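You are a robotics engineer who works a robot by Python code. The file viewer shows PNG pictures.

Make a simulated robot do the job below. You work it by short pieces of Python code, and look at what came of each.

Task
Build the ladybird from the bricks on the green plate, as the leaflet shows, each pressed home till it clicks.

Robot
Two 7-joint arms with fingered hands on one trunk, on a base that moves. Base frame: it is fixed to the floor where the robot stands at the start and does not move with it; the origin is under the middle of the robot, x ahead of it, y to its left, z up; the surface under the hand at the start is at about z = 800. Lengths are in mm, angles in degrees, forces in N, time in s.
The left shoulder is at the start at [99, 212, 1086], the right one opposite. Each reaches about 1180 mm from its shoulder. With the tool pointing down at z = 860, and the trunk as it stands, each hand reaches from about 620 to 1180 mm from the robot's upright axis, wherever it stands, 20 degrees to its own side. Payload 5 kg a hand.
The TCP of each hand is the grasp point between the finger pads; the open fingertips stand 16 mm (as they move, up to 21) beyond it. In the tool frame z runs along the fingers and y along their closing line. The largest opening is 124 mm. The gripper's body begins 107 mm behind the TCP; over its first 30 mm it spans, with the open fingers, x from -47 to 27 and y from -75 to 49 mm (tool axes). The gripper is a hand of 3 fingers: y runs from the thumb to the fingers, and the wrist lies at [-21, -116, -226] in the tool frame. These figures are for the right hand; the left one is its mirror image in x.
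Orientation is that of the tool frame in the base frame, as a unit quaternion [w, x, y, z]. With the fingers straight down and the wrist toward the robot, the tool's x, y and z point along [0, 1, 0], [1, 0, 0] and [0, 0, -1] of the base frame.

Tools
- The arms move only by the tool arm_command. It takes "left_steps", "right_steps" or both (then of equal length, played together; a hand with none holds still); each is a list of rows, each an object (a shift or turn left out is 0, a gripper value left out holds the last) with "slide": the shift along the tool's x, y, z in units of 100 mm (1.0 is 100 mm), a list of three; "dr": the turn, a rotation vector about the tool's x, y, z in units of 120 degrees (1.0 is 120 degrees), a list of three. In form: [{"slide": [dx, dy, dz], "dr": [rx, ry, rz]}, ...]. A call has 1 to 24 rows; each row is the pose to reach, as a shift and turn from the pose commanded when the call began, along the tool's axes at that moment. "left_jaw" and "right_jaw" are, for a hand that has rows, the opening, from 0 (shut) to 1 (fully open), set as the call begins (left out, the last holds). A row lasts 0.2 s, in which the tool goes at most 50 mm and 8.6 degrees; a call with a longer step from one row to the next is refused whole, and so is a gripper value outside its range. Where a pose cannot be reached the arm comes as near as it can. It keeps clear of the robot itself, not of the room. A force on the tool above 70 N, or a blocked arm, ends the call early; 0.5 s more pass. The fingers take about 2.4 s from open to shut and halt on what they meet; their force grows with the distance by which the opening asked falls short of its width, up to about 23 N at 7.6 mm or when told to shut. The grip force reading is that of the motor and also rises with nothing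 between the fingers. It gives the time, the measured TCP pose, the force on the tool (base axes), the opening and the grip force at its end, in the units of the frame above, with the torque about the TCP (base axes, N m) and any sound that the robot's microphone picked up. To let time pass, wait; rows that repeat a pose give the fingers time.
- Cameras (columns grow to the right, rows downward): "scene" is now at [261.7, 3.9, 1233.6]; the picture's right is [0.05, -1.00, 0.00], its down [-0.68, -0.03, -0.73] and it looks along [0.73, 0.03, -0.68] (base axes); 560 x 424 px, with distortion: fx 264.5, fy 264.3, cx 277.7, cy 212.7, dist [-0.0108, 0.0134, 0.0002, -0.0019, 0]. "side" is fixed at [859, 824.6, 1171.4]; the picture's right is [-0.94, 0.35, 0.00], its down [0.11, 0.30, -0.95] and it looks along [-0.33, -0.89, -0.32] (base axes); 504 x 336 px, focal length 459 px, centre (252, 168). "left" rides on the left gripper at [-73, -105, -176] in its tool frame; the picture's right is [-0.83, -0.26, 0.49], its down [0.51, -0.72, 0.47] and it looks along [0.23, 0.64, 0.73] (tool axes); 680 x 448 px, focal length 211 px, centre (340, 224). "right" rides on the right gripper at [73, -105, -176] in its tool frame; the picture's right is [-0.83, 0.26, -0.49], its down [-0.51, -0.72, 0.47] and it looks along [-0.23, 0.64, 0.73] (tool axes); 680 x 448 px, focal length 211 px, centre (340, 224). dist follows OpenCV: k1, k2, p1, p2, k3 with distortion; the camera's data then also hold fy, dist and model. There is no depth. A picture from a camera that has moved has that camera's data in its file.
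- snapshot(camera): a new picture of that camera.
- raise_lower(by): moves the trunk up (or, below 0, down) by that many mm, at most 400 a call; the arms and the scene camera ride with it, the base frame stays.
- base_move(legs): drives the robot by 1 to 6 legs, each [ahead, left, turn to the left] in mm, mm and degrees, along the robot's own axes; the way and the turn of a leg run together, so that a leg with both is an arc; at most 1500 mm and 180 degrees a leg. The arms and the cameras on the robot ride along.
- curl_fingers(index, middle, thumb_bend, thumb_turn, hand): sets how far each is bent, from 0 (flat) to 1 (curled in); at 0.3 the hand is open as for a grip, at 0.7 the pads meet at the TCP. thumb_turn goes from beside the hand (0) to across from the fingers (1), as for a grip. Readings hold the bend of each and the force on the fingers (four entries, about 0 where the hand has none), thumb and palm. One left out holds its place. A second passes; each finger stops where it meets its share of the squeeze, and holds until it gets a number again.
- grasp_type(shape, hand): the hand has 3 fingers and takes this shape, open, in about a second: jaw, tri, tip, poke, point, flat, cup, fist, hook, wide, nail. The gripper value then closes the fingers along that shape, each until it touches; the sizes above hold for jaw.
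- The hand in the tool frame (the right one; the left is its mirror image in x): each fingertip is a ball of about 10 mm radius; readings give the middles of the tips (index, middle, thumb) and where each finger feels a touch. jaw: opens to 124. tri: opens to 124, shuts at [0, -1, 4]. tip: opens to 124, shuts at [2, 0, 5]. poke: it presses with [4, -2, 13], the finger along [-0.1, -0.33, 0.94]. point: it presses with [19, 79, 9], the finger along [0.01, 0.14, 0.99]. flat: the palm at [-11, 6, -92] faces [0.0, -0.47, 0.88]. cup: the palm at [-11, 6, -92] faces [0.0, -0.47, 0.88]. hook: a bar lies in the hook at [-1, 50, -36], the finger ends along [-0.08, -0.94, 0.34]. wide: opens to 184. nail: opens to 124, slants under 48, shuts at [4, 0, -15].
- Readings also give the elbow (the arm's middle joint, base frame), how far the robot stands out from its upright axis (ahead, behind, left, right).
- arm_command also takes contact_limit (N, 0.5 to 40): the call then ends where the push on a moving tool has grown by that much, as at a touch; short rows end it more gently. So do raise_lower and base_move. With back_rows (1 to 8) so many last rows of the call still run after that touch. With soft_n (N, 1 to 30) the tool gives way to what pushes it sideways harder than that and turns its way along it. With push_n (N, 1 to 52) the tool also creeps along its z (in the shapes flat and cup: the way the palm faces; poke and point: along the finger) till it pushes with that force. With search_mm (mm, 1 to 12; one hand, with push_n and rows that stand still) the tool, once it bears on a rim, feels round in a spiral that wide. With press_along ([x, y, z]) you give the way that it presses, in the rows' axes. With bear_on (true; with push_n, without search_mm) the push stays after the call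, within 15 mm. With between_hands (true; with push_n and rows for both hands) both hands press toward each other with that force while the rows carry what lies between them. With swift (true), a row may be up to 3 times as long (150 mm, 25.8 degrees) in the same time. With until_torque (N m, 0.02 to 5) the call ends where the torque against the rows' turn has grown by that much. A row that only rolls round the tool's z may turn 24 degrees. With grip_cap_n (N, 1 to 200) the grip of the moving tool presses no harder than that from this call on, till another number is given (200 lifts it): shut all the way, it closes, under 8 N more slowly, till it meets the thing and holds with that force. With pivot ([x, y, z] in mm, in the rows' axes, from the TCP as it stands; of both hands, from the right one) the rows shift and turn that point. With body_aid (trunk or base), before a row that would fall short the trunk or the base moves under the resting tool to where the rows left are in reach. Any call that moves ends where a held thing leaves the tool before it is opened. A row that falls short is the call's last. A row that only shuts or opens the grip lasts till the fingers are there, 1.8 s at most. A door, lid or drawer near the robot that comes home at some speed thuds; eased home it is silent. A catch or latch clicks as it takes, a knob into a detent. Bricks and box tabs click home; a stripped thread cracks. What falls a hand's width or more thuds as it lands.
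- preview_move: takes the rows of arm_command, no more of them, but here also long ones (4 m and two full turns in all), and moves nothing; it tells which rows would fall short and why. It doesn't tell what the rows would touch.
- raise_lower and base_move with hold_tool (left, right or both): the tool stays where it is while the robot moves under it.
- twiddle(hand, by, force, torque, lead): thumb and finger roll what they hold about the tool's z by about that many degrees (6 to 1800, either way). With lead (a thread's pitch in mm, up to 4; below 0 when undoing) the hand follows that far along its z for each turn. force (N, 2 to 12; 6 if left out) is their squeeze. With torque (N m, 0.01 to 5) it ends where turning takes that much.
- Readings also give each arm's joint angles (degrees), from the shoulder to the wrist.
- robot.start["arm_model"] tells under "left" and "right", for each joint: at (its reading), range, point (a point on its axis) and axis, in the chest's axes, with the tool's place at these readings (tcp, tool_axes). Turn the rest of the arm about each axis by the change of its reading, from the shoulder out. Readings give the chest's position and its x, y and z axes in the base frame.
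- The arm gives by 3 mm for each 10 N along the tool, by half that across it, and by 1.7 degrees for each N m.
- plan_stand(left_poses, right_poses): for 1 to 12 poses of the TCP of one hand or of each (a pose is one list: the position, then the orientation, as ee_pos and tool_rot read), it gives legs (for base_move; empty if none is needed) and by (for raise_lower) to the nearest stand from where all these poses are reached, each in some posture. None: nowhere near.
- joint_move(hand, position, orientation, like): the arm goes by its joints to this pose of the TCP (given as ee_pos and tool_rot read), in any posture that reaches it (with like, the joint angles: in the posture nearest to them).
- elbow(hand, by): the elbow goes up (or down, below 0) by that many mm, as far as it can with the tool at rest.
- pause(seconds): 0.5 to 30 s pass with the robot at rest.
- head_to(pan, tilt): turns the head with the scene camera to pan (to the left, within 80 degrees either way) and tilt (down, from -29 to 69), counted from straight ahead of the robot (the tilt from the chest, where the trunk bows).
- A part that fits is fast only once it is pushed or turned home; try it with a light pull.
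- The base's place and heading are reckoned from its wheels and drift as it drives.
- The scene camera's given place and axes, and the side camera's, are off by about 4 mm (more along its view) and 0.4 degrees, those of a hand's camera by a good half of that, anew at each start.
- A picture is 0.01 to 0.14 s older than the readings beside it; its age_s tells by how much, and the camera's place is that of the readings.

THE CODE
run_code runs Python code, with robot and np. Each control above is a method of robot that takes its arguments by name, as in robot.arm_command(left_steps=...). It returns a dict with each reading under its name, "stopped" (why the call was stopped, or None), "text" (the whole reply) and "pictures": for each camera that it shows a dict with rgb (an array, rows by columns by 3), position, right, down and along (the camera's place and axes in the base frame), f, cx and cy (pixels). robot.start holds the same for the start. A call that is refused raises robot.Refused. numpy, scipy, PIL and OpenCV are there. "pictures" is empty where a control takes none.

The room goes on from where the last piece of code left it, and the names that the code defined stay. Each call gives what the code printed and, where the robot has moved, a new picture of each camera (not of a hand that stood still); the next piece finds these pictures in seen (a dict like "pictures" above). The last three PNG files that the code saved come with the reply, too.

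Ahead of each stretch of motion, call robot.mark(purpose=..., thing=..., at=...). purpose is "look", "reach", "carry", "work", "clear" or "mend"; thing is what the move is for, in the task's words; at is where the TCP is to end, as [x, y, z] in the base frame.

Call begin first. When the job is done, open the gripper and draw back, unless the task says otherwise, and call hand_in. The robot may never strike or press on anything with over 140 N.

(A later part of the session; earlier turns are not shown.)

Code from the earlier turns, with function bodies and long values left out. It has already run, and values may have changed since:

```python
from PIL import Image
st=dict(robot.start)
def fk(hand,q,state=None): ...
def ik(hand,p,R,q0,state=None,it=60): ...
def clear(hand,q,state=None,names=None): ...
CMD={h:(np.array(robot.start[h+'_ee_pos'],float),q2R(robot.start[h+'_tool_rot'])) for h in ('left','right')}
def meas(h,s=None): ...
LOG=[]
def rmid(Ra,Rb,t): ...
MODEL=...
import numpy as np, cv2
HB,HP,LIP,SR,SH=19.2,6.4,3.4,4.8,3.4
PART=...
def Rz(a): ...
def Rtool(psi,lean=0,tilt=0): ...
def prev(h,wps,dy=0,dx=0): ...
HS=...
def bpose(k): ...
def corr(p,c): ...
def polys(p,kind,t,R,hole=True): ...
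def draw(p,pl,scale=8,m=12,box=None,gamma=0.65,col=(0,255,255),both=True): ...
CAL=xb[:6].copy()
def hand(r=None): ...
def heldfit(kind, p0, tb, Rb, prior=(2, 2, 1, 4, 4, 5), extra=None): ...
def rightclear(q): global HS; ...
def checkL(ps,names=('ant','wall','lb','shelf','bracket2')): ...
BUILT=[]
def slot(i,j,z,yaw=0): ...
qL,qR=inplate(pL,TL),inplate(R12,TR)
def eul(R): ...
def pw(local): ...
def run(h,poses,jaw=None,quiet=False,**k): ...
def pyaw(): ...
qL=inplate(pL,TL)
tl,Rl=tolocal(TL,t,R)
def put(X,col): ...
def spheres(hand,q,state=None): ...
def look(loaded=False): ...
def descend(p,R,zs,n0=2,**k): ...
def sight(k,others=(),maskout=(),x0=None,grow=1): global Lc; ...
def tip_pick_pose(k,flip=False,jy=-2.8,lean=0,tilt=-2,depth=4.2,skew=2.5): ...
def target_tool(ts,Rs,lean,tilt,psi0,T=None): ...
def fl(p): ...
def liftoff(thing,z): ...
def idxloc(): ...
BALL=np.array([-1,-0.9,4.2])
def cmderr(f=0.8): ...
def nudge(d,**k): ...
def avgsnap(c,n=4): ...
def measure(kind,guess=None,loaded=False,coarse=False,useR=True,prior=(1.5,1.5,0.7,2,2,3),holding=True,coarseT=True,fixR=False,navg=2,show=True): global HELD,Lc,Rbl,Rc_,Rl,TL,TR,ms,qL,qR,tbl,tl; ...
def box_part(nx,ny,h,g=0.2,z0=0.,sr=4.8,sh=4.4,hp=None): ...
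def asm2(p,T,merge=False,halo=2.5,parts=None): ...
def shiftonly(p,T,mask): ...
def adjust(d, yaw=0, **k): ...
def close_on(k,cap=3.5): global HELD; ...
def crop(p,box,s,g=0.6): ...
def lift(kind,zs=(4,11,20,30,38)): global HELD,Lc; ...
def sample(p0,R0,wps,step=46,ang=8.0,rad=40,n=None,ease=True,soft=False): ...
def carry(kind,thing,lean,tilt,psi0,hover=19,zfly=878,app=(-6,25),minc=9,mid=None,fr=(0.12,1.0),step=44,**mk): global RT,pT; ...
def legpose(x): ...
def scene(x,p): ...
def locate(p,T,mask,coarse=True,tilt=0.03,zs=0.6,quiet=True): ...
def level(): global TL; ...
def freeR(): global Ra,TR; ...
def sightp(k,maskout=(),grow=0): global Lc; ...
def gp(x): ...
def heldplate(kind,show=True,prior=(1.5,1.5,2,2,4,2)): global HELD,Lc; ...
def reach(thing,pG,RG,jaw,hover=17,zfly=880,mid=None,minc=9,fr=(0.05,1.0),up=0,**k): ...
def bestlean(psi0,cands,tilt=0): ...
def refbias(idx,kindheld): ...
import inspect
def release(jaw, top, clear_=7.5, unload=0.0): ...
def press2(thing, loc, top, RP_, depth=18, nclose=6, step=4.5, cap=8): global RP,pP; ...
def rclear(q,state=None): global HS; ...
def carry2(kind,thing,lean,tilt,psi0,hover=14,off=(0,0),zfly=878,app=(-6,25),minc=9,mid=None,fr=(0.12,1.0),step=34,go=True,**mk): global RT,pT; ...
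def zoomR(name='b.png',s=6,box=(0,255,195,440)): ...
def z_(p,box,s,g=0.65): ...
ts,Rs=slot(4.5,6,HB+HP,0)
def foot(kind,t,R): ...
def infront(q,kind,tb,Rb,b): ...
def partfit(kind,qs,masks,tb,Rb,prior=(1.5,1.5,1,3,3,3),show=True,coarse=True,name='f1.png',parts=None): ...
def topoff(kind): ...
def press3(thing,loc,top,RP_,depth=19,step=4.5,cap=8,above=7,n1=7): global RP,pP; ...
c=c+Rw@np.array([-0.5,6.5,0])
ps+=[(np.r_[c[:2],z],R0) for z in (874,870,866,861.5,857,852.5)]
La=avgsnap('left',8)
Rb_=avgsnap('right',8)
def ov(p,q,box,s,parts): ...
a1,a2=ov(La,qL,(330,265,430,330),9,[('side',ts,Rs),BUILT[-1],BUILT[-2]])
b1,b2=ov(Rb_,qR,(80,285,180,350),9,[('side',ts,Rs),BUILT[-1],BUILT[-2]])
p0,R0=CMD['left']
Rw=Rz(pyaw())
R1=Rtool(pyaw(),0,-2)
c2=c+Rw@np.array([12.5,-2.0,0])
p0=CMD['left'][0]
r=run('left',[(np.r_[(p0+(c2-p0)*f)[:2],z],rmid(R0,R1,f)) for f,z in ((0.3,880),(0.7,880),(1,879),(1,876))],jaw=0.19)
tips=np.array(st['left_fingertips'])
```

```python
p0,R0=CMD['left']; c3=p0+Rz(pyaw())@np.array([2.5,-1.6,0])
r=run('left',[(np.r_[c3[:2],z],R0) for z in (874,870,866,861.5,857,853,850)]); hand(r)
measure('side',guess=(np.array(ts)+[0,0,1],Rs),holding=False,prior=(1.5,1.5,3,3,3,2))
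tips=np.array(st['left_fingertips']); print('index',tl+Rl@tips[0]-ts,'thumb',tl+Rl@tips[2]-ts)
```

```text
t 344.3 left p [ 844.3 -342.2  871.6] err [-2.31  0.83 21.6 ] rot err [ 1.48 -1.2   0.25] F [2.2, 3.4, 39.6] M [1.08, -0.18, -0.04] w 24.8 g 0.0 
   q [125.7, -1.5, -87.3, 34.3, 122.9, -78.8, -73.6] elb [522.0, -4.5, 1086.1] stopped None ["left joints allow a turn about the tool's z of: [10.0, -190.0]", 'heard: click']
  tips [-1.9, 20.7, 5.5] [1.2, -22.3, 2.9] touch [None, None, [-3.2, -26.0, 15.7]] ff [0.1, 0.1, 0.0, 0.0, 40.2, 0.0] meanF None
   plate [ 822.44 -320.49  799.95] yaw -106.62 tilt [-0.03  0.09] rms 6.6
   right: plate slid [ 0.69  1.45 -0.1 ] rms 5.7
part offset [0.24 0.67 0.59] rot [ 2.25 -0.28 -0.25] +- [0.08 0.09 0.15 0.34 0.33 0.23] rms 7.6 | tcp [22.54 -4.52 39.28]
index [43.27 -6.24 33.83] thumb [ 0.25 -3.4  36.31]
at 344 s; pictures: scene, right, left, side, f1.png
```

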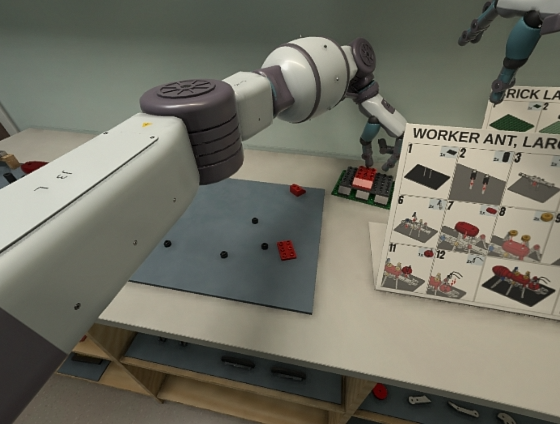

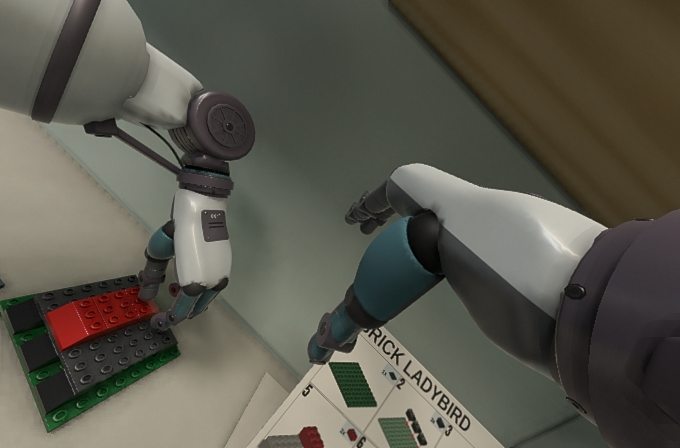

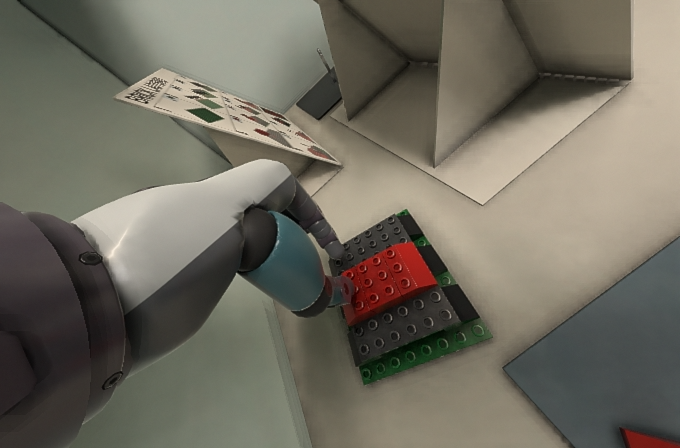

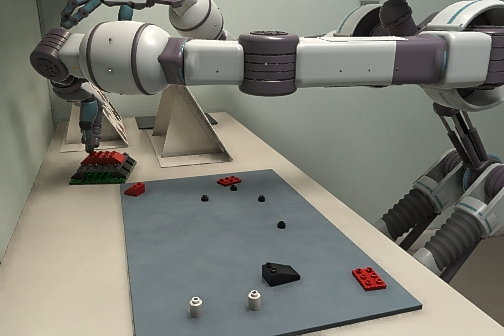

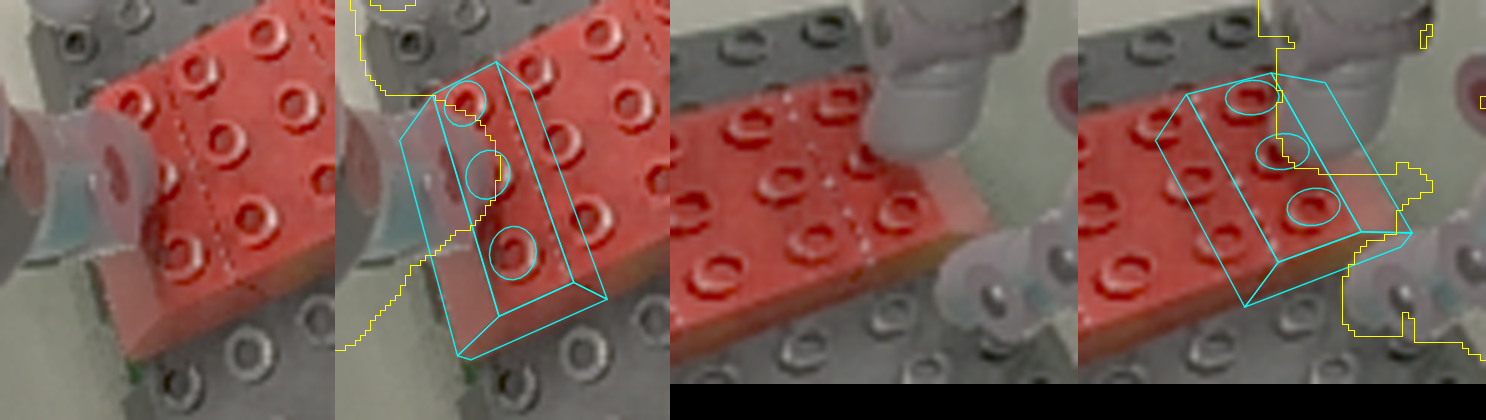

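```python
BUILT.append(('side',ts,Rs))
ts,Rs=slot(7.5,4,HB+HP,-90)
print([m for m in MODEL if m[0] in('head','tail')])
print(HS if len(str(HS))<1500 else '')
q0=np.array(st['left_joint angles']); p0,R0=CMD['left']
def posture(p,R,q=None,n=16,start=None):
    q=q0.copy() if q is None else q; a,Ra_=start or CMD['left']
    for f in np.linspace(1/n,1,n): q,e=ik('left',a+(p-a)*f,rmid(Ra_,R,f),q)
    return q,e
for lean in (0,-10,-15,-20,-25):
  for z in (0,35):
    R=Rtool(pyaw()+90,lean,-2); p=pw(ts+Rs@np.array([0,-7,15]))-R@BALL+[0,0,z]
    q,e=posture(p,R); print(lean,z,q.round(0),round(e,1),clear('left',q,None,('ant','lb','wall')),round(rightclear(q)))
```

```text
[('head', 6, 9, 3, 5, 25.6, 19.2, '+i'), ('tail', 1, 3, 3, 5, 25.6, 19.2, '-i')]
[[   0.   28.    4.   11.]
 [   0.   45.  -25.   15.]
 [ -12.   35.  -45.   22.]
 [   0.  -28.    3.   11.]
 [   0.  -42.  -30.   17.]
 [  -3.   35.  -75.   28.]
 [   0.  -40.  -75.   25.]
 [  -5.    0. -105.   42.]
 [ -10.  -25. -140.   50.]
 [  73. -105. -186.   35.]]
0 0 [ 147.    5. -123.   82.   77.  -44.   72.] 0.0 {'ant': (-15, 10), 'lb': (138, 9), 'wall': (111, 5)} 85
0 35 [ 150.    5. -122.   82.   80.  -46.   70.] 0.0 {'ant': (-10, 10), 'lb': (155, 9), 'wall': (111, 5)} 69
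-10 0 [ 147.    9. -124.   83.   80.  -36.   74.] 0.0 {'ant': (-6, 10), 'lb': (153, 9), 'wall': (108, 5)} 104
-10 35 [ 149.    9. -122.   83.   84.  -37.   71.] 0.0 {'ant': (-1, 10), 'lb': (154, 9), 'wall': (108, 5)} 91
-15 0 [ 147.   10. -124.   83.   82.  -31.   74.] 0.0 {'ant': (4, 9), 'lb': (170, 9), 'wall': (106, 5)} 116
-15 35 [ 149.   11. -123.   83.   86.  -33.   71.] 0.0 {'ant': (8, 9), 'lb': (170, 9), 'wall': (106, 5)} 105
-20 0 [ 146.   11. -125.   83.   84.  -26.   74.] 0.0 {'ant': (9, 9), 'lb': (172, 0), 'wall': (104, 5)} 130
-20 35 [ 148.   12. -124.   84.   88.  -28.   70.] 0.0 {'ant': (13, 9), 'lb': (172, 0), 'wall': (104, 5)} 115
-25 0 [ 146.   12. -127.   84.   88.  -20.   73.] 0.1 {'ant': (13, 9), 'lb': (172, 0), 'wall': (103, 5)} 145
-25 35 [ 148.   13. -124.   84.   92.  -23.   69.] 0.0 {'ant': (17, 9), 'lb': (172, 0), 'wall': (103, 5)} 128
at 344 s; pictures: none, as the robot has not moved
```

```python
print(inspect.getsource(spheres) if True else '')
Lx=look(); px=corr(Lx,CAL)
def ray(p,u,v): 
    d=np.array(p['along'])+np.array(p['right'])*(u-p['cx'])/p['f']+np.array(p['down'])*(v-p['cy'])/p['f']; return np.array(p['position']),d
def hit(p,u,v,n,c):
    o,d=ray(p,u,v); s=-(np.dot(n,o)+c)/np.dot(n,d); return o+s*d
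Image.fromarray(z_(Lx,(290,0,680,230),4,0.7)).save('a.png')
for nm,(u,v) in dict(basecorner=(484,204),finfoot=(440,169),fin2foot=(348,108),basefront=(632,87),fin_front=(541,78)).items(): print(nm,hit(px,u,v,np.array([0,0,1.]),-801))
```

```text
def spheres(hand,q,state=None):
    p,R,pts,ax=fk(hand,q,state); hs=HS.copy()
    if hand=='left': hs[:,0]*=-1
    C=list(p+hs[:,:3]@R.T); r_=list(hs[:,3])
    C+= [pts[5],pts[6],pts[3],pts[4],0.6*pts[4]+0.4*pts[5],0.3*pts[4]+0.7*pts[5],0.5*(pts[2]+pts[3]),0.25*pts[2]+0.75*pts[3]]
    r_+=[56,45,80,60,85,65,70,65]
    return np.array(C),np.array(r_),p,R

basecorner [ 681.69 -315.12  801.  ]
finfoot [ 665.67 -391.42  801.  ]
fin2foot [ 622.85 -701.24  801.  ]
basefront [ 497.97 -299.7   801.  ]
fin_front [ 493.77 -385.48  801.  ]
at 344 s; pictures: a.png
```

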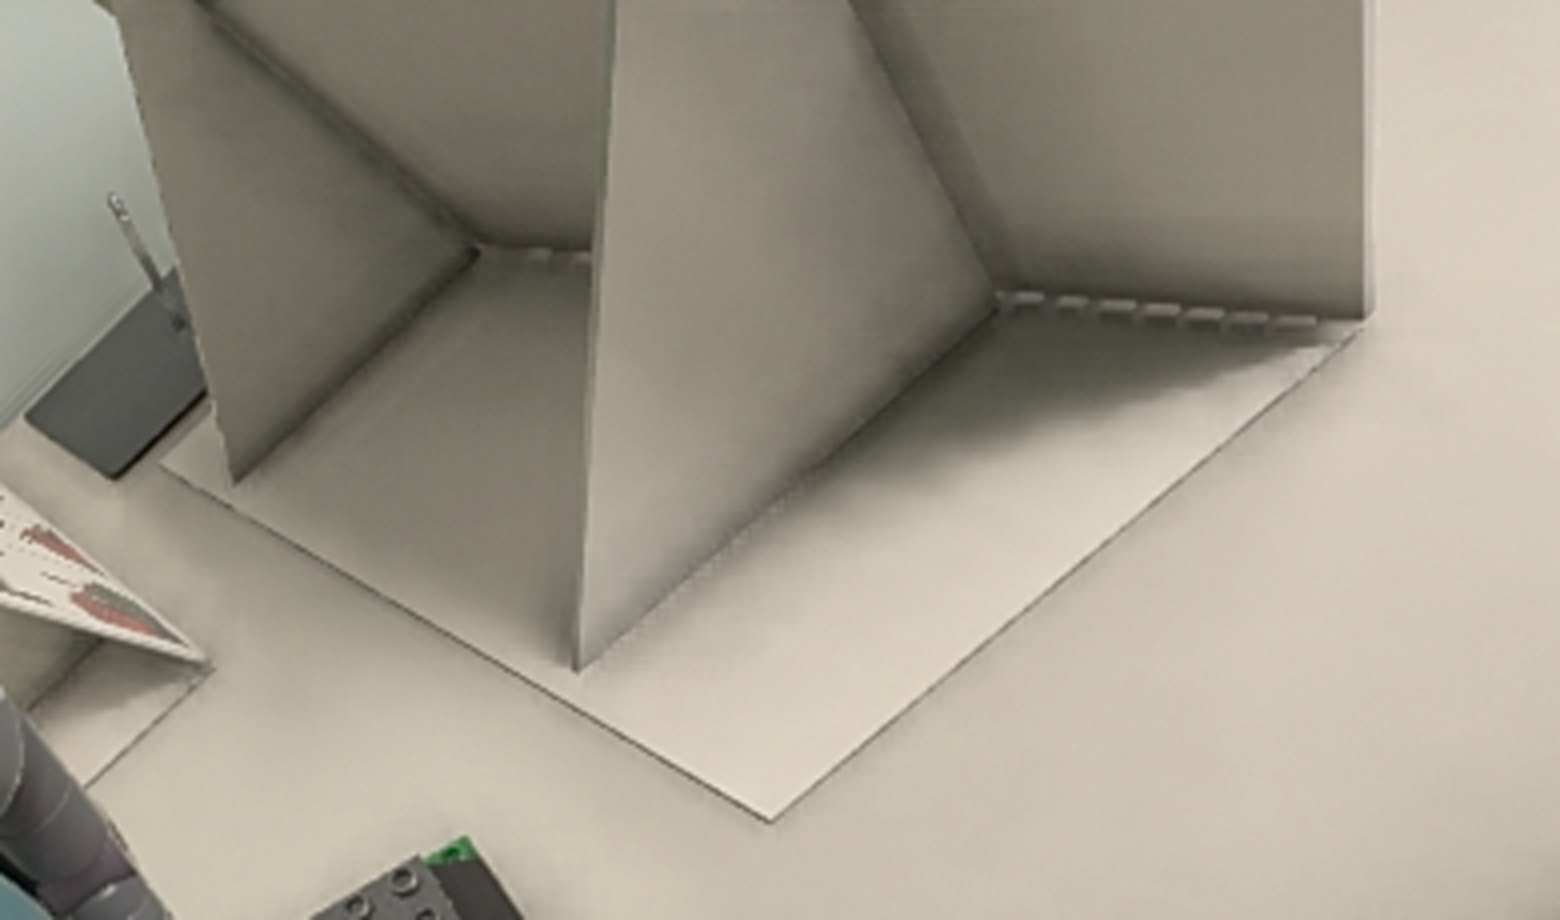

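```python
def pan(z,y): return np.array([(78.47+0.47*z+0.04*y)/0.88+4,y,z])
ANT=[pan(z,y) for z in np.arange(800,1072,6) for y in np.r_[-300-(z-800)*0.025+4,np.arange(-310,-745,-10)]]
top=pan(1068,-389)
ANT+= [a+(b-a)*f for z in np.linspace(0,1,40) for a,b in [(pan(800+268*z,-388),np.array([668,-392,800])*(1-z)+top*z)] for f in np.linspace(0,1,12)]
ANT=np.array(ANT); print(top,pan(1068,-303))
def antclear(q):
    C,r_,_,_=spheres('left',q); d=np.linalg.norm(C[:,None]-ANT[None],axis=-1).min(1)-r_; return round(d.min()),int(d.argmin())
for lean in (0,-8,-12,-16,-20):
  for z in (0,35):
    R=Rtool(pyaw()+90,lean,-2); p=pw(ts+Rs@np.array([0,-7,15]))-R@BALL+[0,0,z]
    q,e=posture(p,R); C,r_,_,_=spheres('left',q); print(lean,z,q.round(0),antclear(q),C[9].round(0),C[10].round(0),round(rightclear(q)))
```

```text
[ 645.9 -389.  1068. ] [ 649.81 -303.   1068.  ]
0 0 [ 147.    5. -123.   82.   77.  -44.   72.] (-5, 10) [ 686. -389. 1033.] [ 702. -296. 1073.] 85
0 35 [ 150.    5. -122.   82.   80.  -46.   70.] (4, 9) [ 686. -389. 1068.] [ 702. -296. 1108.] 69
-8 0 [ 147.    8. -123.   83.   79.  -37.   74.] (15, 10) [ 694. -363. 1042.] [ 711. -265. 1067.] 100
-8 35 [ 149.    8. -122.   83.   83.  -39.   71.] (11, 9) [ 694. -363. 1077.] [ 711. -265. 1102.] 86
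-12 0 [ 147.    9. -124.   83.   80.  -34.   74.] (20, 9) [ 698. -350. 1044.] [ 716. -250. 1063.] 109
-12 35 [ 149.   10. -123.   83.   84.  -35.   71.] (15, 9) [ 698. -350. 1079.] [ 716. -250. 1098.] 97
-16 0 [ 146.   10. -124.   83.   82.  -30.   74.] (23, 9) [ 702. -336. 1046.] [ 720. -236. 1057.] 119
-16 35 [ 149.   11. -123.   83.   86.  -32.   71.] (19, 9) [ 702. -336. 1081.] [ 720. -236. 1092.] 107
-20 0 [ 146.   11. -125.   83.   84.  -26.   74.] (25, 9) [ 706. -323. 1047.] [ 725. -222. 1051.] 130
-20 35 [ 148.   12. -124.   84.   88.  -28.   70.] (22, 9) [ 706. -323. 1082.] [ 725. -222. 1086.] 115
at 344 s; pictures: none, as the robot has not moved
```

```python
def checkL(ps,names=('wall','lb','shelf','bracket2')):
    q=np.array(st['left_joint angles']); worst={}; rc=1e9; ez=1e9; emax=0; q6=0
    for p,R in ps:
        q,e=ik('left',p,R,q); emax=max(emax,e); rc=min(rc,rightclear(q)); ez=min(ez,fk('left',q)[2][3][2]); q6=max(q6,abs(q[5]))
        c=clear('left',q,None,names); c['ant']=antclear(q)
        for k,v in c.items(): worst[k]=min(worst.get(k,(1e9,)),v)
    print(len(ps),'rows',worst,'right arm',round(rc),'elbow z',round(ez),'q',q.round(0),'q6max',round(q6),'ikerr',round(emax,1))
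    return min(min(v[0] for v in worst.values()),rc)
pG,RG=tip_pick_pose('head',flip=True,jy=-7.5,lean=-17,tilt=-2,skew=2.5,depth=3.8); print(pG)
p0,R0=CMD['left']; t_=prev('left',[(p0+[0,0,45],R0),(pG+[0,0,50],RG),(pG,RG)]); print(t_)
if t_.startswith('every'):
    liftoff('red 3-wide slope (far side)',886)
    r=reach('black head slope',pG,RG,0.39,hover=22,zfly=897,fr=(0.03,0.97))
    if r: sight('head'); freeR(); zoomR()
```

```text
[623.24 288.01 826.15]
every row is in reach
left fingertips at the last pose, as now bent (base frame): [[621.0, 266.0, 822.0], [651.0, 296.0, 876.0], [620.0, 309.0, 822.0]]
17 rows {'lb': (162, 5), 'wall': (42, 10), 'shelf': (190, 14), 'bracket2': (88, 10), 'ant': (147, 14)} right arm 131 elbow z 1069 q [121.  69. -87.  80. 130. -90. -67.] q6max 91 ikerr 0.3
t 349.1 left p [622.  286.  846.8] err [-1.24 -2.01 -1.35] rot err [ 0.07 -0.07 -0.07] F [0.4, -0.2, -0.4] M [0.02, 0.0, 0.02] w 44.9 g 0.1 
   q [122.5, 68.7, -89.0, 80.8, 131.1, -89.1, -67.0] elb [253.7, 475.7, 1078.1] stopped None ["left joints allow a turn about the tool's z of: [100.0, -240.0]"]
  tips [-1.1, 33.1, 4.6] [-0.2, -35.5, 4.4] touch None ff [0.0, 0.0, 0.0, 0.0, 0.0, 0.0] meanF None
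head [616.39 286.35  93.34] was [613.5 288.   94. ] rms 5.4 tool-cmd [-0.88 -1.71 -1.29]
   plate [ 824.8  -324.11  802.28] yaw -107.12 tilt [0.32 0.38] rms 6.2
at 349 s; pictures: scene, right, left, side, f1.png, b.png
```

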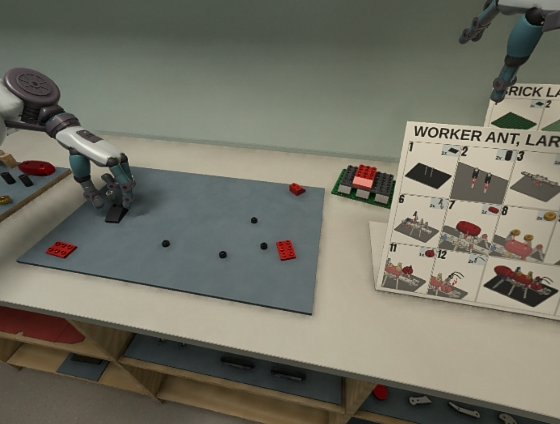

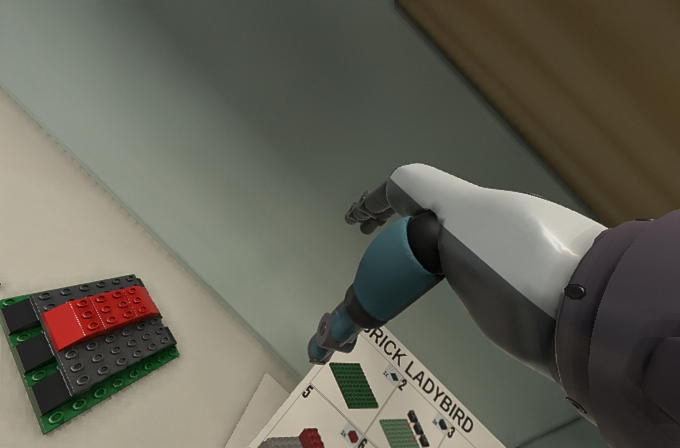

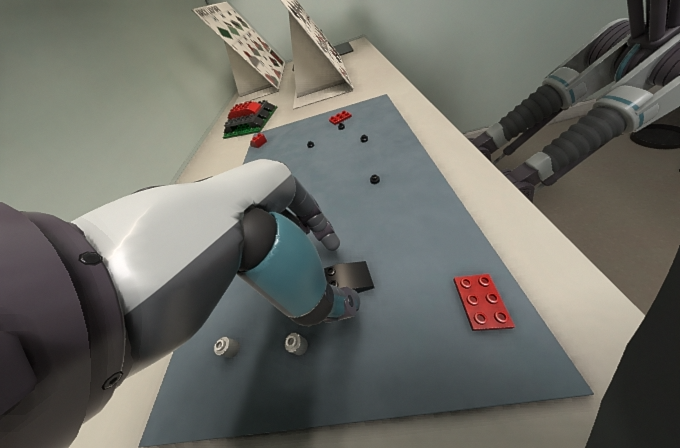

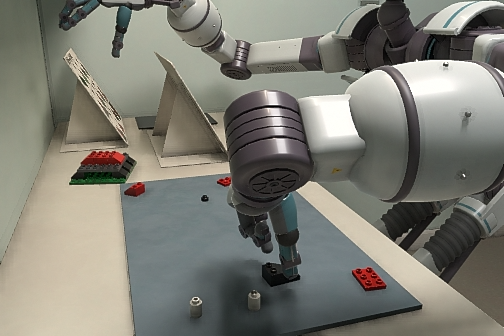

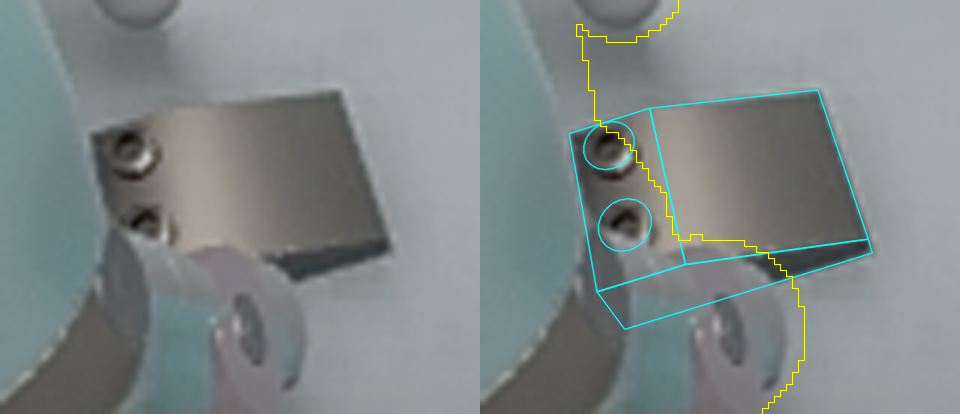

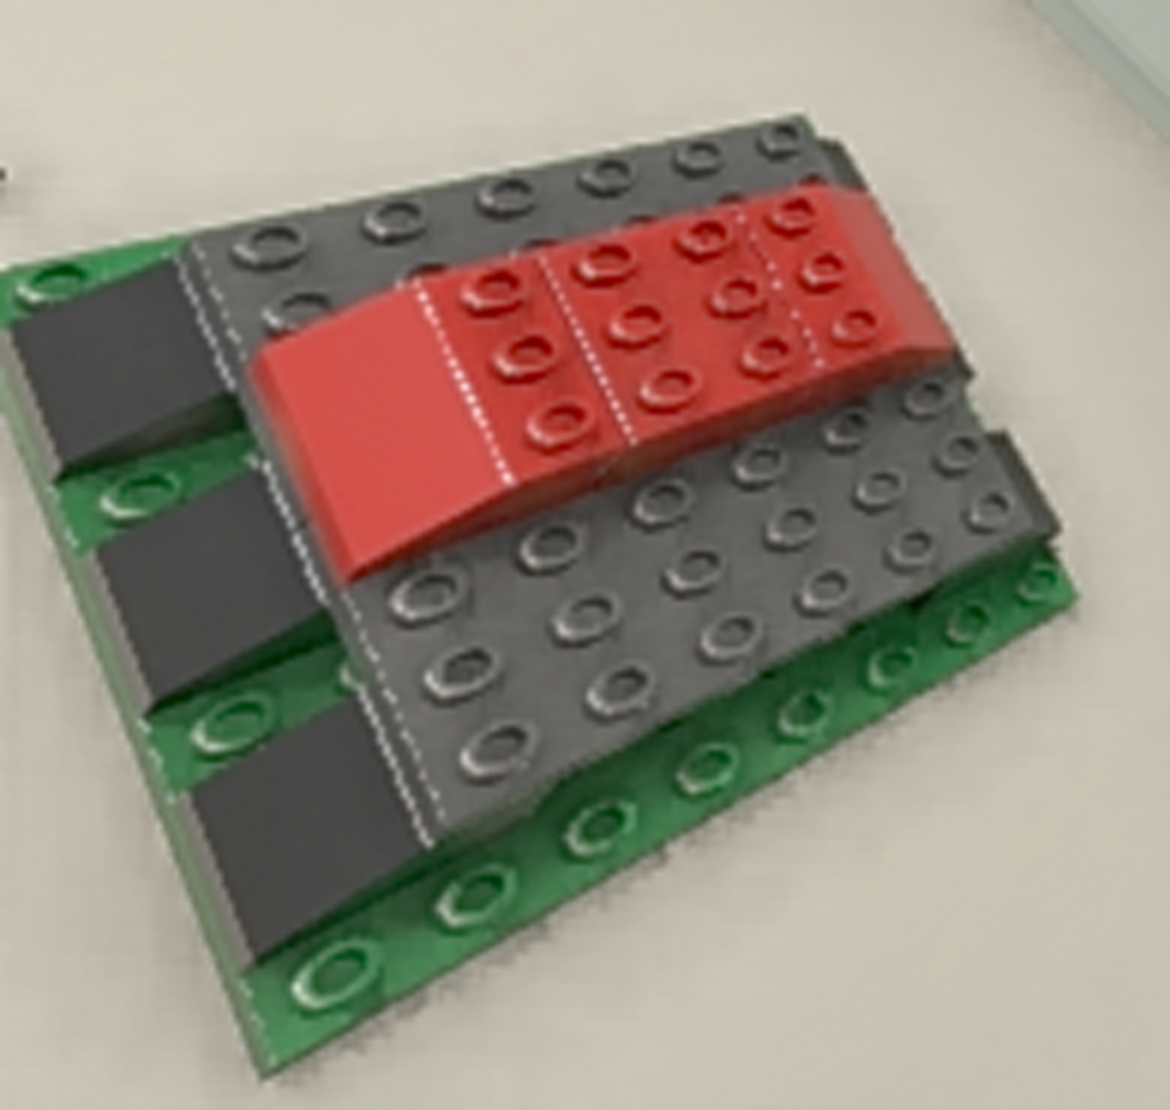

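```python
pG,RG=tip_pick_pose('head',flip=True,jy=-7.3,lean=-17,tilt=-2,skew=2.5,depth=3.8)
e=cmderr(0.85); r=descend(pG-e,RG,(13,5,0)); d=meas('left')[0]-pG; print('vs true target',d)
def balls(k):
    Lc_=look(); t,R=Lc_['tool']; tb,Rb=bpose(k); print('  balls in part',[(Rb.T@(t+R@np.array(c)-tb)).round(1) for c in (Lc_['tips'][0],Lc_['tips'][2])])
sight('head'); balls('head')
```

```text
t 350.1 left p [626.  285.6 826. ] err [-0.67 -2.09 -1.25] rot err [0.11 0.03 0.12] F [0.2, 0.6, -0.6] M [0.02, -0.01, -0.05] w 45.0 g 0.0 
   q [120.7, 67.9, -88.9, 79.6, 130.6, -88.5, -68.7] elb [262.0, 475.2, 1064.8] stopped None ["left joints allow a turn about the tool's z of: [100.0, -240.0]"]
  tips [-1.1, 33.1, 4.6] [-0.2, -35.5, 4.4] touch None ff [0.0, 0.0, 0.0, 0.1, 0.0, 0.0] meanF None
  above target [-0.67 -2.09 -1.25]
vs true target [ 0.08 -0.63 -0.15]
head [616.56 285.76  93.56] was [616.4 286.4  93.3] rms 6.4 tool-cmd [-0.52 -1.45 -1.25]
  balls in part [array([-33.4,  -8.6,  16. ]), array([35.1, -6.6, 13.7])]
at 350 s; pictures: scene, left, side, f1.png
```

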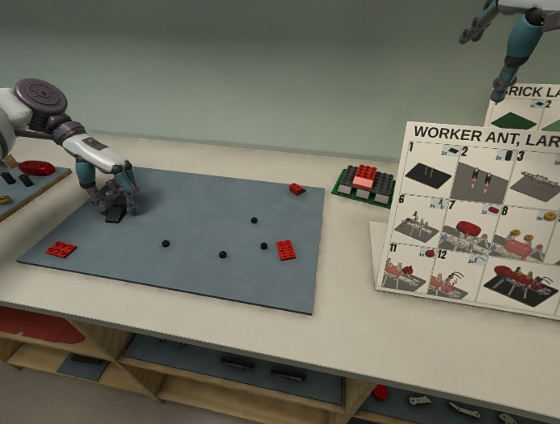

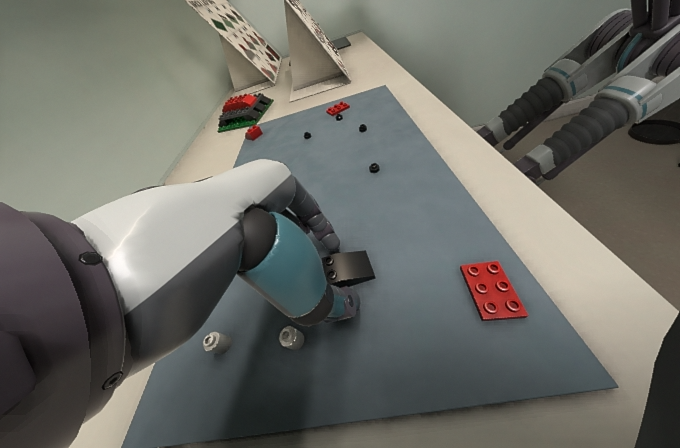

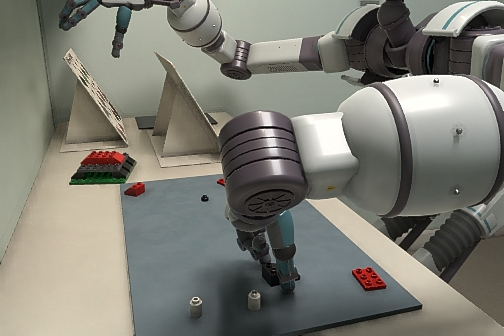

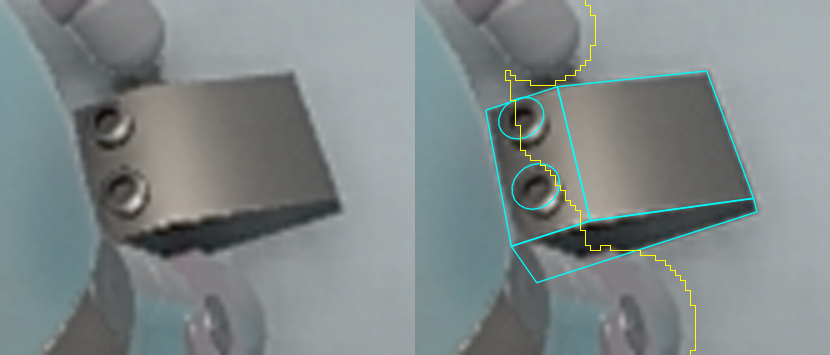

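```python
r,mid=close_on('head',3.5); balls('head')
```

```text
t 351.6 left p [626.1 285.6 825.8] err [-0.57 -2.09 -1.45] rot err [0.11 0.03 0.12] F [-0.2, 0.9, 0.7] M [0.02, 0.0, 0.0] w 21.4 g 3.5 
   q [120.7, 67.9, -88.9, 79.6, 130.6, -88.5, -68.7] elb [262.0, 475.2, 1064.8] stopped None ["left joints allow a turn about the tool's z of: [100.0, -240.0]"]
  tips [-1.9, 20.6, 4.6] [-0.3, -22.0, 3.7] touch [[-1.8, 15.1, 6.1], None, [-0.1, -15.7, 4.0]] ff [3.6, 0.0, 0.0, 0.0, 3.5, 0.1] meanF [-0.02, 0.06, 0.24]
held at [-3.74 -1.17 20.82] tips mid [-1.1  -0.7   4.15] apart 42.6
  balls in part [array([-21. ,  -7.4,  15.7]), array([21.7, -7.4, 14.7])]
at 352 s; pictures: scene, left, side
```

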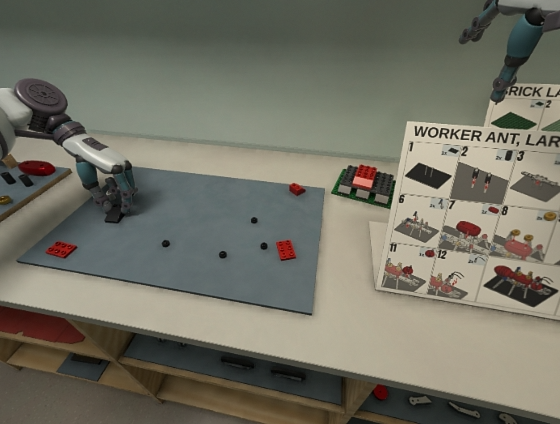

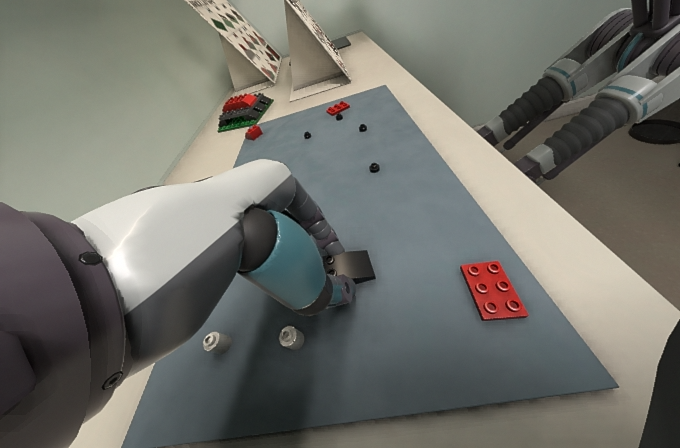

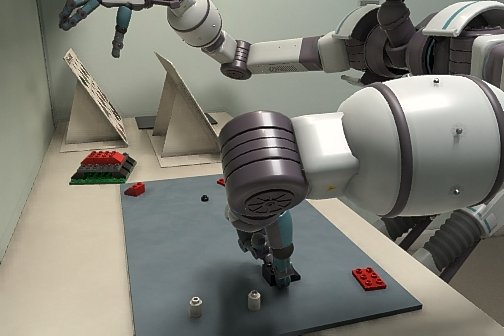

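```python
for r_ in LOG:
    if r_.get('left_shape')=='tip' and 15<r_['left_grip_width']<34 and r_['left_grasp_force']>2:
        t_=np.array(r_['left_fingertips']); print(r_['t'],np.round(r_['left_ee_pos']),'w',r_['left_grip_width'],'g',r_['left_grasp_force'],'apart',np.linalg.norm(t_[0]-t_[2]).round(1),r_['left_finger forces'][0],r_['left_finger forces'][4],r_.get('left_touch'),r_['stopped'])
print([ (r_['t'],r_['stopped']) for r_ in LOG if r_['stopped']])
```

```text
108.2 [669. -42. 828.] w 19.0 g 3.8 apart 42.3 0.0 0.0 None None
109.4 [669. -42. 859.] w 17.7 g 3.3 apart 41.2 4.2 4.2 [[-2.4, 15.2, 6.7], None, [-0.1, -17.8, 4.0]] None
112.0 [ 871. -319.  847.] w 17.5 g 3.5 apart 41.2 4.3 4.3 [[-1.1, 15.1, 6.6], None, [-0.6, -16.3, 4.9]] None
112.9 [ 870. -319.  836.] w 17.5 g 3.4 apart 41.2 4.3 4.3 [[-2.2, 15.1, 5.5], None, [0.0, -16.7, 3.6]] None
126.7 [641.  12. 828.] w 30.9 g 3.3 apart 47.2 2.8 2.7 [[-1.2, 15.2, 4.1], None, [0.6, -16.8, 4.1]] None
128.0 [640.  14. 861.] w 30.7 g 3.6 apart 47.2 2.7 2.8 [[-1.4, 15.1, 4.7], None, [-0.1, -16.5, 4.3]] None
130.5 [ 882. -275.  845.] w 30.6 g 3.5 apart 47.2 2.8 2.8 [[-0.1, 15.0, 4.0], None, [0.9, -15.5, 3.2]] None
131.6 [ 883. -273.  835.] w 30.6 g 3.3 apart 47.2 2.9 2.7 [[0.0, 14.7, 4.0], None, [-0.1, -15.7, 3.5]] None
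145.0 [652. 158. 827.] w 28.3 g 2.9 apart 47.4 3.2 3.2 [[-1.2, 15.8, 4.9], None, [-0.8, -15.2, 4.0]] None
146.4 [655. 157. 859.] w 28.3 g 3.9 apart 47.4 3.2 3.2 [[-1.0, 16.2, 4.4], None, [-1.4, -14.9, 4.4]] None
149.6 [ 769. -347.  837.] w 28.3 g 3.5 apart 47.4 3.1 3.1 [[-0.5, 15.7, 5.4], None, [-1.4, -15.3, 4.4]] None
150.5 [ 771. -344.  830.] w 28.3 g 3.8 apart 47.4 3.0 3.1 [[-0.4, 16.5, 5.3], None, [-1.1, -15.2, 3.4]] None
150.8 [ 768. -343.  828.] w 28.4 g 3.6 apart 47.4 3.3 3.2 [[-1.1, 16.6, 4.8], None, [-0.3, -15.8, 4.0]] None
176.6 [678. 233. 828.] w 25.3 g 3.5 apart 48.3 4.4 4.3 [[-1.9, 14.6, 4.9], None, [0.2, -17.1, 3.8]] None
177.9 [678. 234. 860.] w 25.0 g 3.3 apart 48.3 4.2 4.2 [[-1.9, 14.9, 4.9], None, [-0.6, -18.2, 4.1]] None
181.6 [ 782. -295.  847.] w 24.9 g 3.7 apart 48.7 4.0 3.9 [[-1.0, 15.1, 4.4], None, [-1.7, -17.1, 4.1]] None
182.6 [ 784. -301.  838.] w 24.8 g 3.7 apart 48.0 4.0 4.1 [[-0.5, 14.8, 5.4], None, [-0.1, -17.1, 3.6]] None
196.6 [588. 345. 827.] w 24.7 g 3.5 apart 48.9 4.2 4.2 [[-2.2, 14.6, 4.7], None, [-1.2, -17.0, 4.5]] None
202.4 [599. 318. 826.] w 22.3 g 3.8 apart 41.8 4.0 4.0 [[-2.1, 15.0, 4.5], None, [-1.2, -16.5, 3.8]] None
203.9 [598. 319. 863.] w 22.5 g 4.8 apart 41.8 4.3 4.2 [[-2.0, 14.7, 5.4], None, [-0.9, -16.8, 2.8]] None
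209.3 [574. 269. 829.] w 26.9 g 3.0 apart 46.8 3.6 3.7 [[-2.4, 15.9, 4.0], None, [-0.1, -16.0, 4.9]] None
210.7 [576. 253. 854.] w 26.8 g 3.0 apart 46.8 3.5 3.6 [[-1.9, 15.6, 4.1], None, [-0.6, -15.0, 5.4]] None
215.5 [ 794. -256.  844.] w 27.2 g 2.9 apart 46.8 3.7 3.6 [[-0.5, 17.0, 3.6], None, [-0.8, -14.6, 5.0]] None
216.5 [ 796. -254.  838.] w 27.2 g 2.9 apart 46.8 3.5 3.7 [[-0.9, 17.3, 3.7], None, [-1.3, -16.0, 4.6]] None
351.6 [626. 286. 826.] w 21.4 g 3.5 apart 42.6 3.6 3.5 [[-1.8, 15.1, 6.1], None, [-0.1, -15.7, 4.0]] None
[(95.6, 'stopped in row 4 (left hand): the held thing left the tool; the commanded pose is now the measured one'), (101.9, 'stopped in row 4 (left hand): the held thing left the tool; the commanded pose is now the measured one'), (198.2, 'stopped in row 6 (left hand): the held thing left the tool; the commanded pose is now the measured one'), (205.2, 'stopped in row 5 (left hand): the held thing left the tool; the commanded pose is now the measured one'), (266.6, 'stopped in row 2 (left hand): the held thing left the tool; the commanded pose is now the measured one'), (307.8, 'stopped in row 2 (left hand): the held thing left the tool; the commanded pose is now the measured one')]
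at 352 s; pictures: none, as the robot has not moved
```

```python
robot.mark(purpose='carry',thing='black head slope',at=fl(pw(ts)+[0,0,25]))
r=lift('head',zs=(3,9,18,28,38))
for l in (-19,-17,-15): carry2('head','',l,-2,pyaw()+90,hover=22,off=(7,0),app=(-1,-3),zfly=900,go=False)
```

```text
t 353.1 left p [624.1 287.1 865. ] err [-2.57 -0.59 -0.25] rot err [0.11 0.03 0.12] F [0.2, 0.3, 0.0] M [0.02, 0.02, 0.03] w 21.8 g 3.8 
   q [123.2, 68.2, -88.1, 80.1, 131.0, -90.8, -66.4] elb [257.3, 478.7, 1075.7] stopped None ["left joints allow a turn about the tool's z of: [100.0, -240.0]"]
  tips [-1.9, 20.6, 4.6] [-0.3, -22.0, 3.7] touch [[-2.1, 14.9, 5.4], None, [0.2, -16.2, 4.0]] ff [3.5, 0.0, 0.0, 0.0, 3.5, 0.0] meanF None
held fit [-0.08 -0.68  0.62  6.41 -2.77 -3.48] +- [0.15 0.1  0.2  0.33 0.43 0.22] rms 6.5
[614.17 287.43 846.75] [ 7.1   3.01 89.93]
HELD [-4.75 -1.86 20.28] expected [-3.74 -1.17 20.82]
target [ 814.22 -348.13  849.63] [-2.27 -8.45  0.17]
24 rows {'lb': (166, 9), 'wall': (109, 5), 'shelf': (145, 12), 'bracket2': (176, 8), 'ant': (12, 9)} right arm 94 elbow z 1079 q [ 136.   16. -106.   86.   68.  -46.   80.] q6max 90 ikerr 0.2
NOT RUN
target [ 814.12 -348.75  850.01] [-2.48 -6.46  0.14]
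24 rows {'lb': (159, 9), 'wall': (109, 5), 'shelf': (144, 12), 'bracket2': (177, 8), 'ant': (11, 9)} right arm 90 elbow z 1079 q [ 136.   16. -105.   86.   68.  -48.   79.] q6max 90 ikerr 0.2
NOT RUN
target [ 814.01 -349.38  850.36] [-2.69 -4.47  0.11]
24 rows {'lb': (152, 9), 'wall': (110, 5), 'shelf': (143, 12), 'bracket2': (178, 8), 'ant': (7, 9)} right arm 87 elbow z 1079 q [ 136.   15. -105.   85.   67.  -50.   78.] q6max 90 ikerr 0.2
NOT RUN
at 353 s; pictures: scene, left, side, a.png
```

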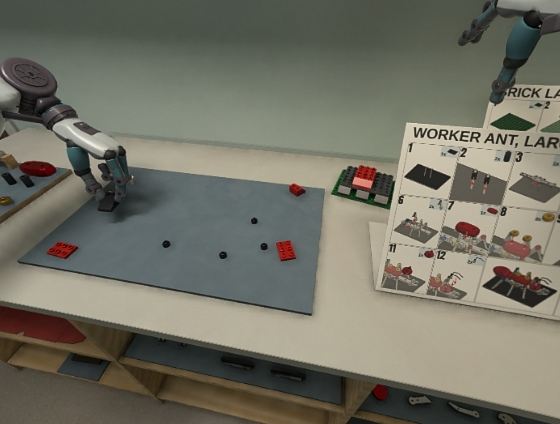

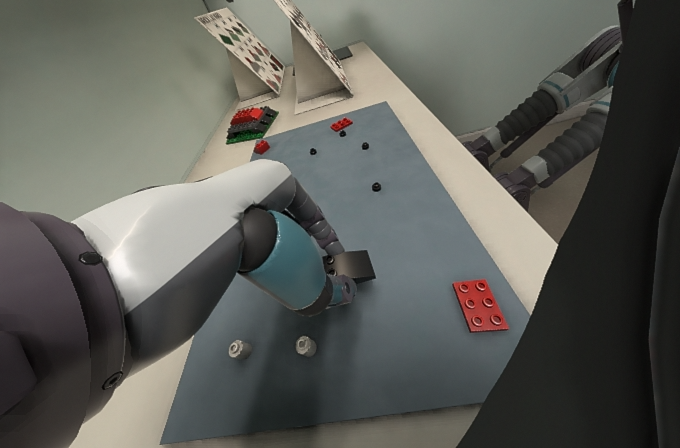

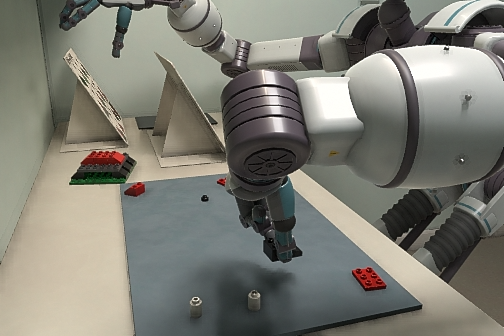

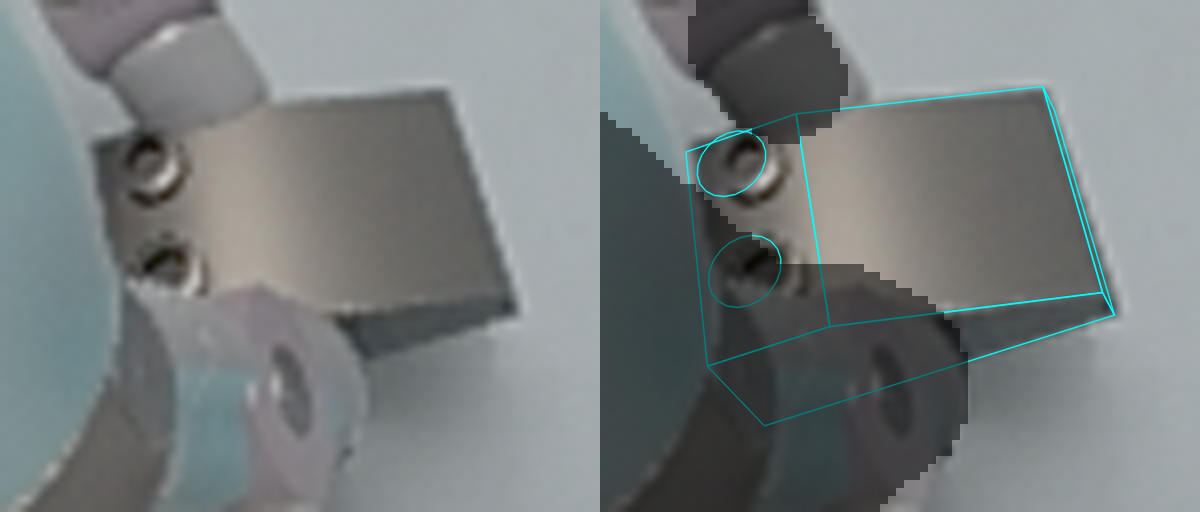

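```python
HELD=(np.array([-3.74,-1.17,20.82]),CMD['left'][1].T@bpose('head')[1])
for f_ in PART['head']['faces']: print(f_)
Lc=look(); t,R=Lc['tool']; pL=corr(Lc,CAL); pl=polys(pL,'head',t+R@HELD[0],R@HELD[1]); print([(k,u.shape) for k,u in pl])
Image.fromarray(draw(pL,pl,8,10,gamma=0.5)).save('a.png')
pT,RT=target_tool(ts,Rs,-17,-2,pyaw()+90); print(pT,np.degrees(np.arctan2(RT[1,1],RT[0,1])))
for dz in (4,12,22,35,50):
  for di in (0,6):
    q,e=posture(pT+Rz(pyaw())@np.array([di,0,dz]),RT,q=np.array(st['left_joint angles'])); print(dz,di,antclear(q),spheres('left',q)[0][9].round(0))
```

```text
(array([[-15.95, -23.95,   0.  ],
       [-15.95,  23.6 ,   0.  ],
       [-15.95,  23.6 ,   6.3 ],
       [-15.95,  -7.85,  18.45],
       [-15.95, -23.95,  18.45]]), array([-1.,  0.,  0.]))
(array([[ 15.95, -23.95,   0.  ],
       [ 15.95,  23.6 ,   0.  ],
       [ 15.95,  23.6 ,   6.3 ],
       [ 15.95,  -7.85,  18.45],
       [ 15.95, -23.95,  18.45]]), array([1., 0., 0.]))
(array([[-15.95, -23.95,   0.  ],
       [-15.95,  23.6 ,   0.  ],
       [ 15.95,  23.6 ,   0.  ],
       [ 15.95, -23.95,   0.  ]]), array([ 0.,  0., -1.]))
(array([[-15.95,  23.6 ,   0.  ],
       [-15.95,  23.6 ,   6.3 ],
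       [ 15.95,  23.6 ,   6.3 ],
       [ 15.95,  23.6 ,   0.  ]]), array([ 0.,  1., -0.]))
(array([[-15.95,  23.6 ,   6.3 ],
       [-15.95,  -7.85,  18.45],
       [ 15.95,  -7.85,  18.45],
       [ 15.95,  23.6 ,   6.3 ]]), array([0.  , 0.36, 0.93]))
(array([[-15.95,  -7.85,  18.45],
       [-15.95, -23.95,  18.45],
       [ 15.95, -23.95,  18.45],
       [ 15.95,  -7.85,  18.45]]), array([0., 0., 1.]))
(array([[-15.95, -23.95,  18.45],
       [-15.95, -23.95,   0.  ],
       [ 15.95, -23.95,   0.  ],
       [ 15.95, -23.95,  18.45]]), array([ 0., -1., -0.]))
[(1, (5, 2)), (4, (4, 2)), (5, (4, 2)), (np.int64(10), (22, 2)), (np.int64(11), (20, 2)), (30, (7, 2)), (31, (7, 2)), (32, (7, 2)), (14, (20, 2)), (np.int64(10), (22, 2)), (np.int64(11), (20, 2)), (30, (7, 2)), (31, (7, 2)), (32, (7, 2)), (14, (20, 2))]
[ 813.88 -349.58  850.79] -14.337365958099427
4 0 (21, 9) [ 702. -337. 1050.]
4 6 (20, 9) [ 700. -343. 1050.]
12 0 (19, 9) [ 702. -337. 1058.]
12 6 (17, 9) [ 700. -343. 1058.]
22 0 (17, 9) [ 702. -337. 1068.]
22 6 (16, 9) [ 700. -343. 1068.]
35 0 (19, 9) [ 702. -337. 1081.]
35 6 (17, 9) [ 700. -343. 1081.]
50 0 (24, 9) [ 702. -337. 1096.]
50 6 (22, 9) [ 700. -343. 1096.]
at 353 s; pictures: a.png
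```

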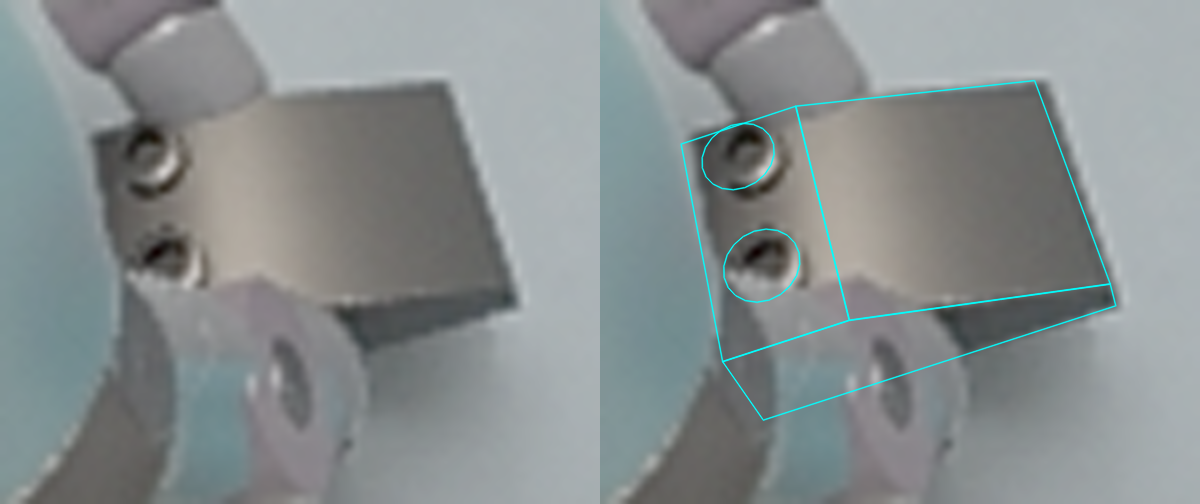

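```python
Fh=PART['head']['faces']
if len(Fh)==7:
    v,n=Fh[4]; lo,hi=v[0].copy(),v[1].copy(); fs=[0,0.35,0.6,0.8,1]; S=[]
    for a,b in zip(fs[:-1],fs[1:]):
        pa,pb_=lo+(hi-lo)*a,lo+(hi-lo)*b; m=np.array([-1,1,1]); S.append((np.array([pa,pb_,pb_*m,pa*m]),n))
    PART['head']['faces']=list(Fh[:4])+[S[0]]+list(Fh[5:])+S[1:]
Lc=look(); Lc['rgb']=avgsnap('left',3)['rgb']; t,R=Lc['tool']; H0=HELD
tb,Rb,im=heldfit('head',Lc,t+R@H0[0],R@H0[1],prior=(1.5,1.5,0.4,0.6,0.6,1.5)); Image.fromarray(im).save('a.png'); print(eul(Rb),R.T@(tb-t))
```

```text
held fit [-0.25 -0.13 -0.1   3.92 -0.66 -2.99] +- [0.11 0.06 0.17 0.2  0.24 0.15] rms 5.3
[ 3.59  2.56 90.65] [-4.53 -1.16 21.11]
at 353 s; pictures: a.png
```

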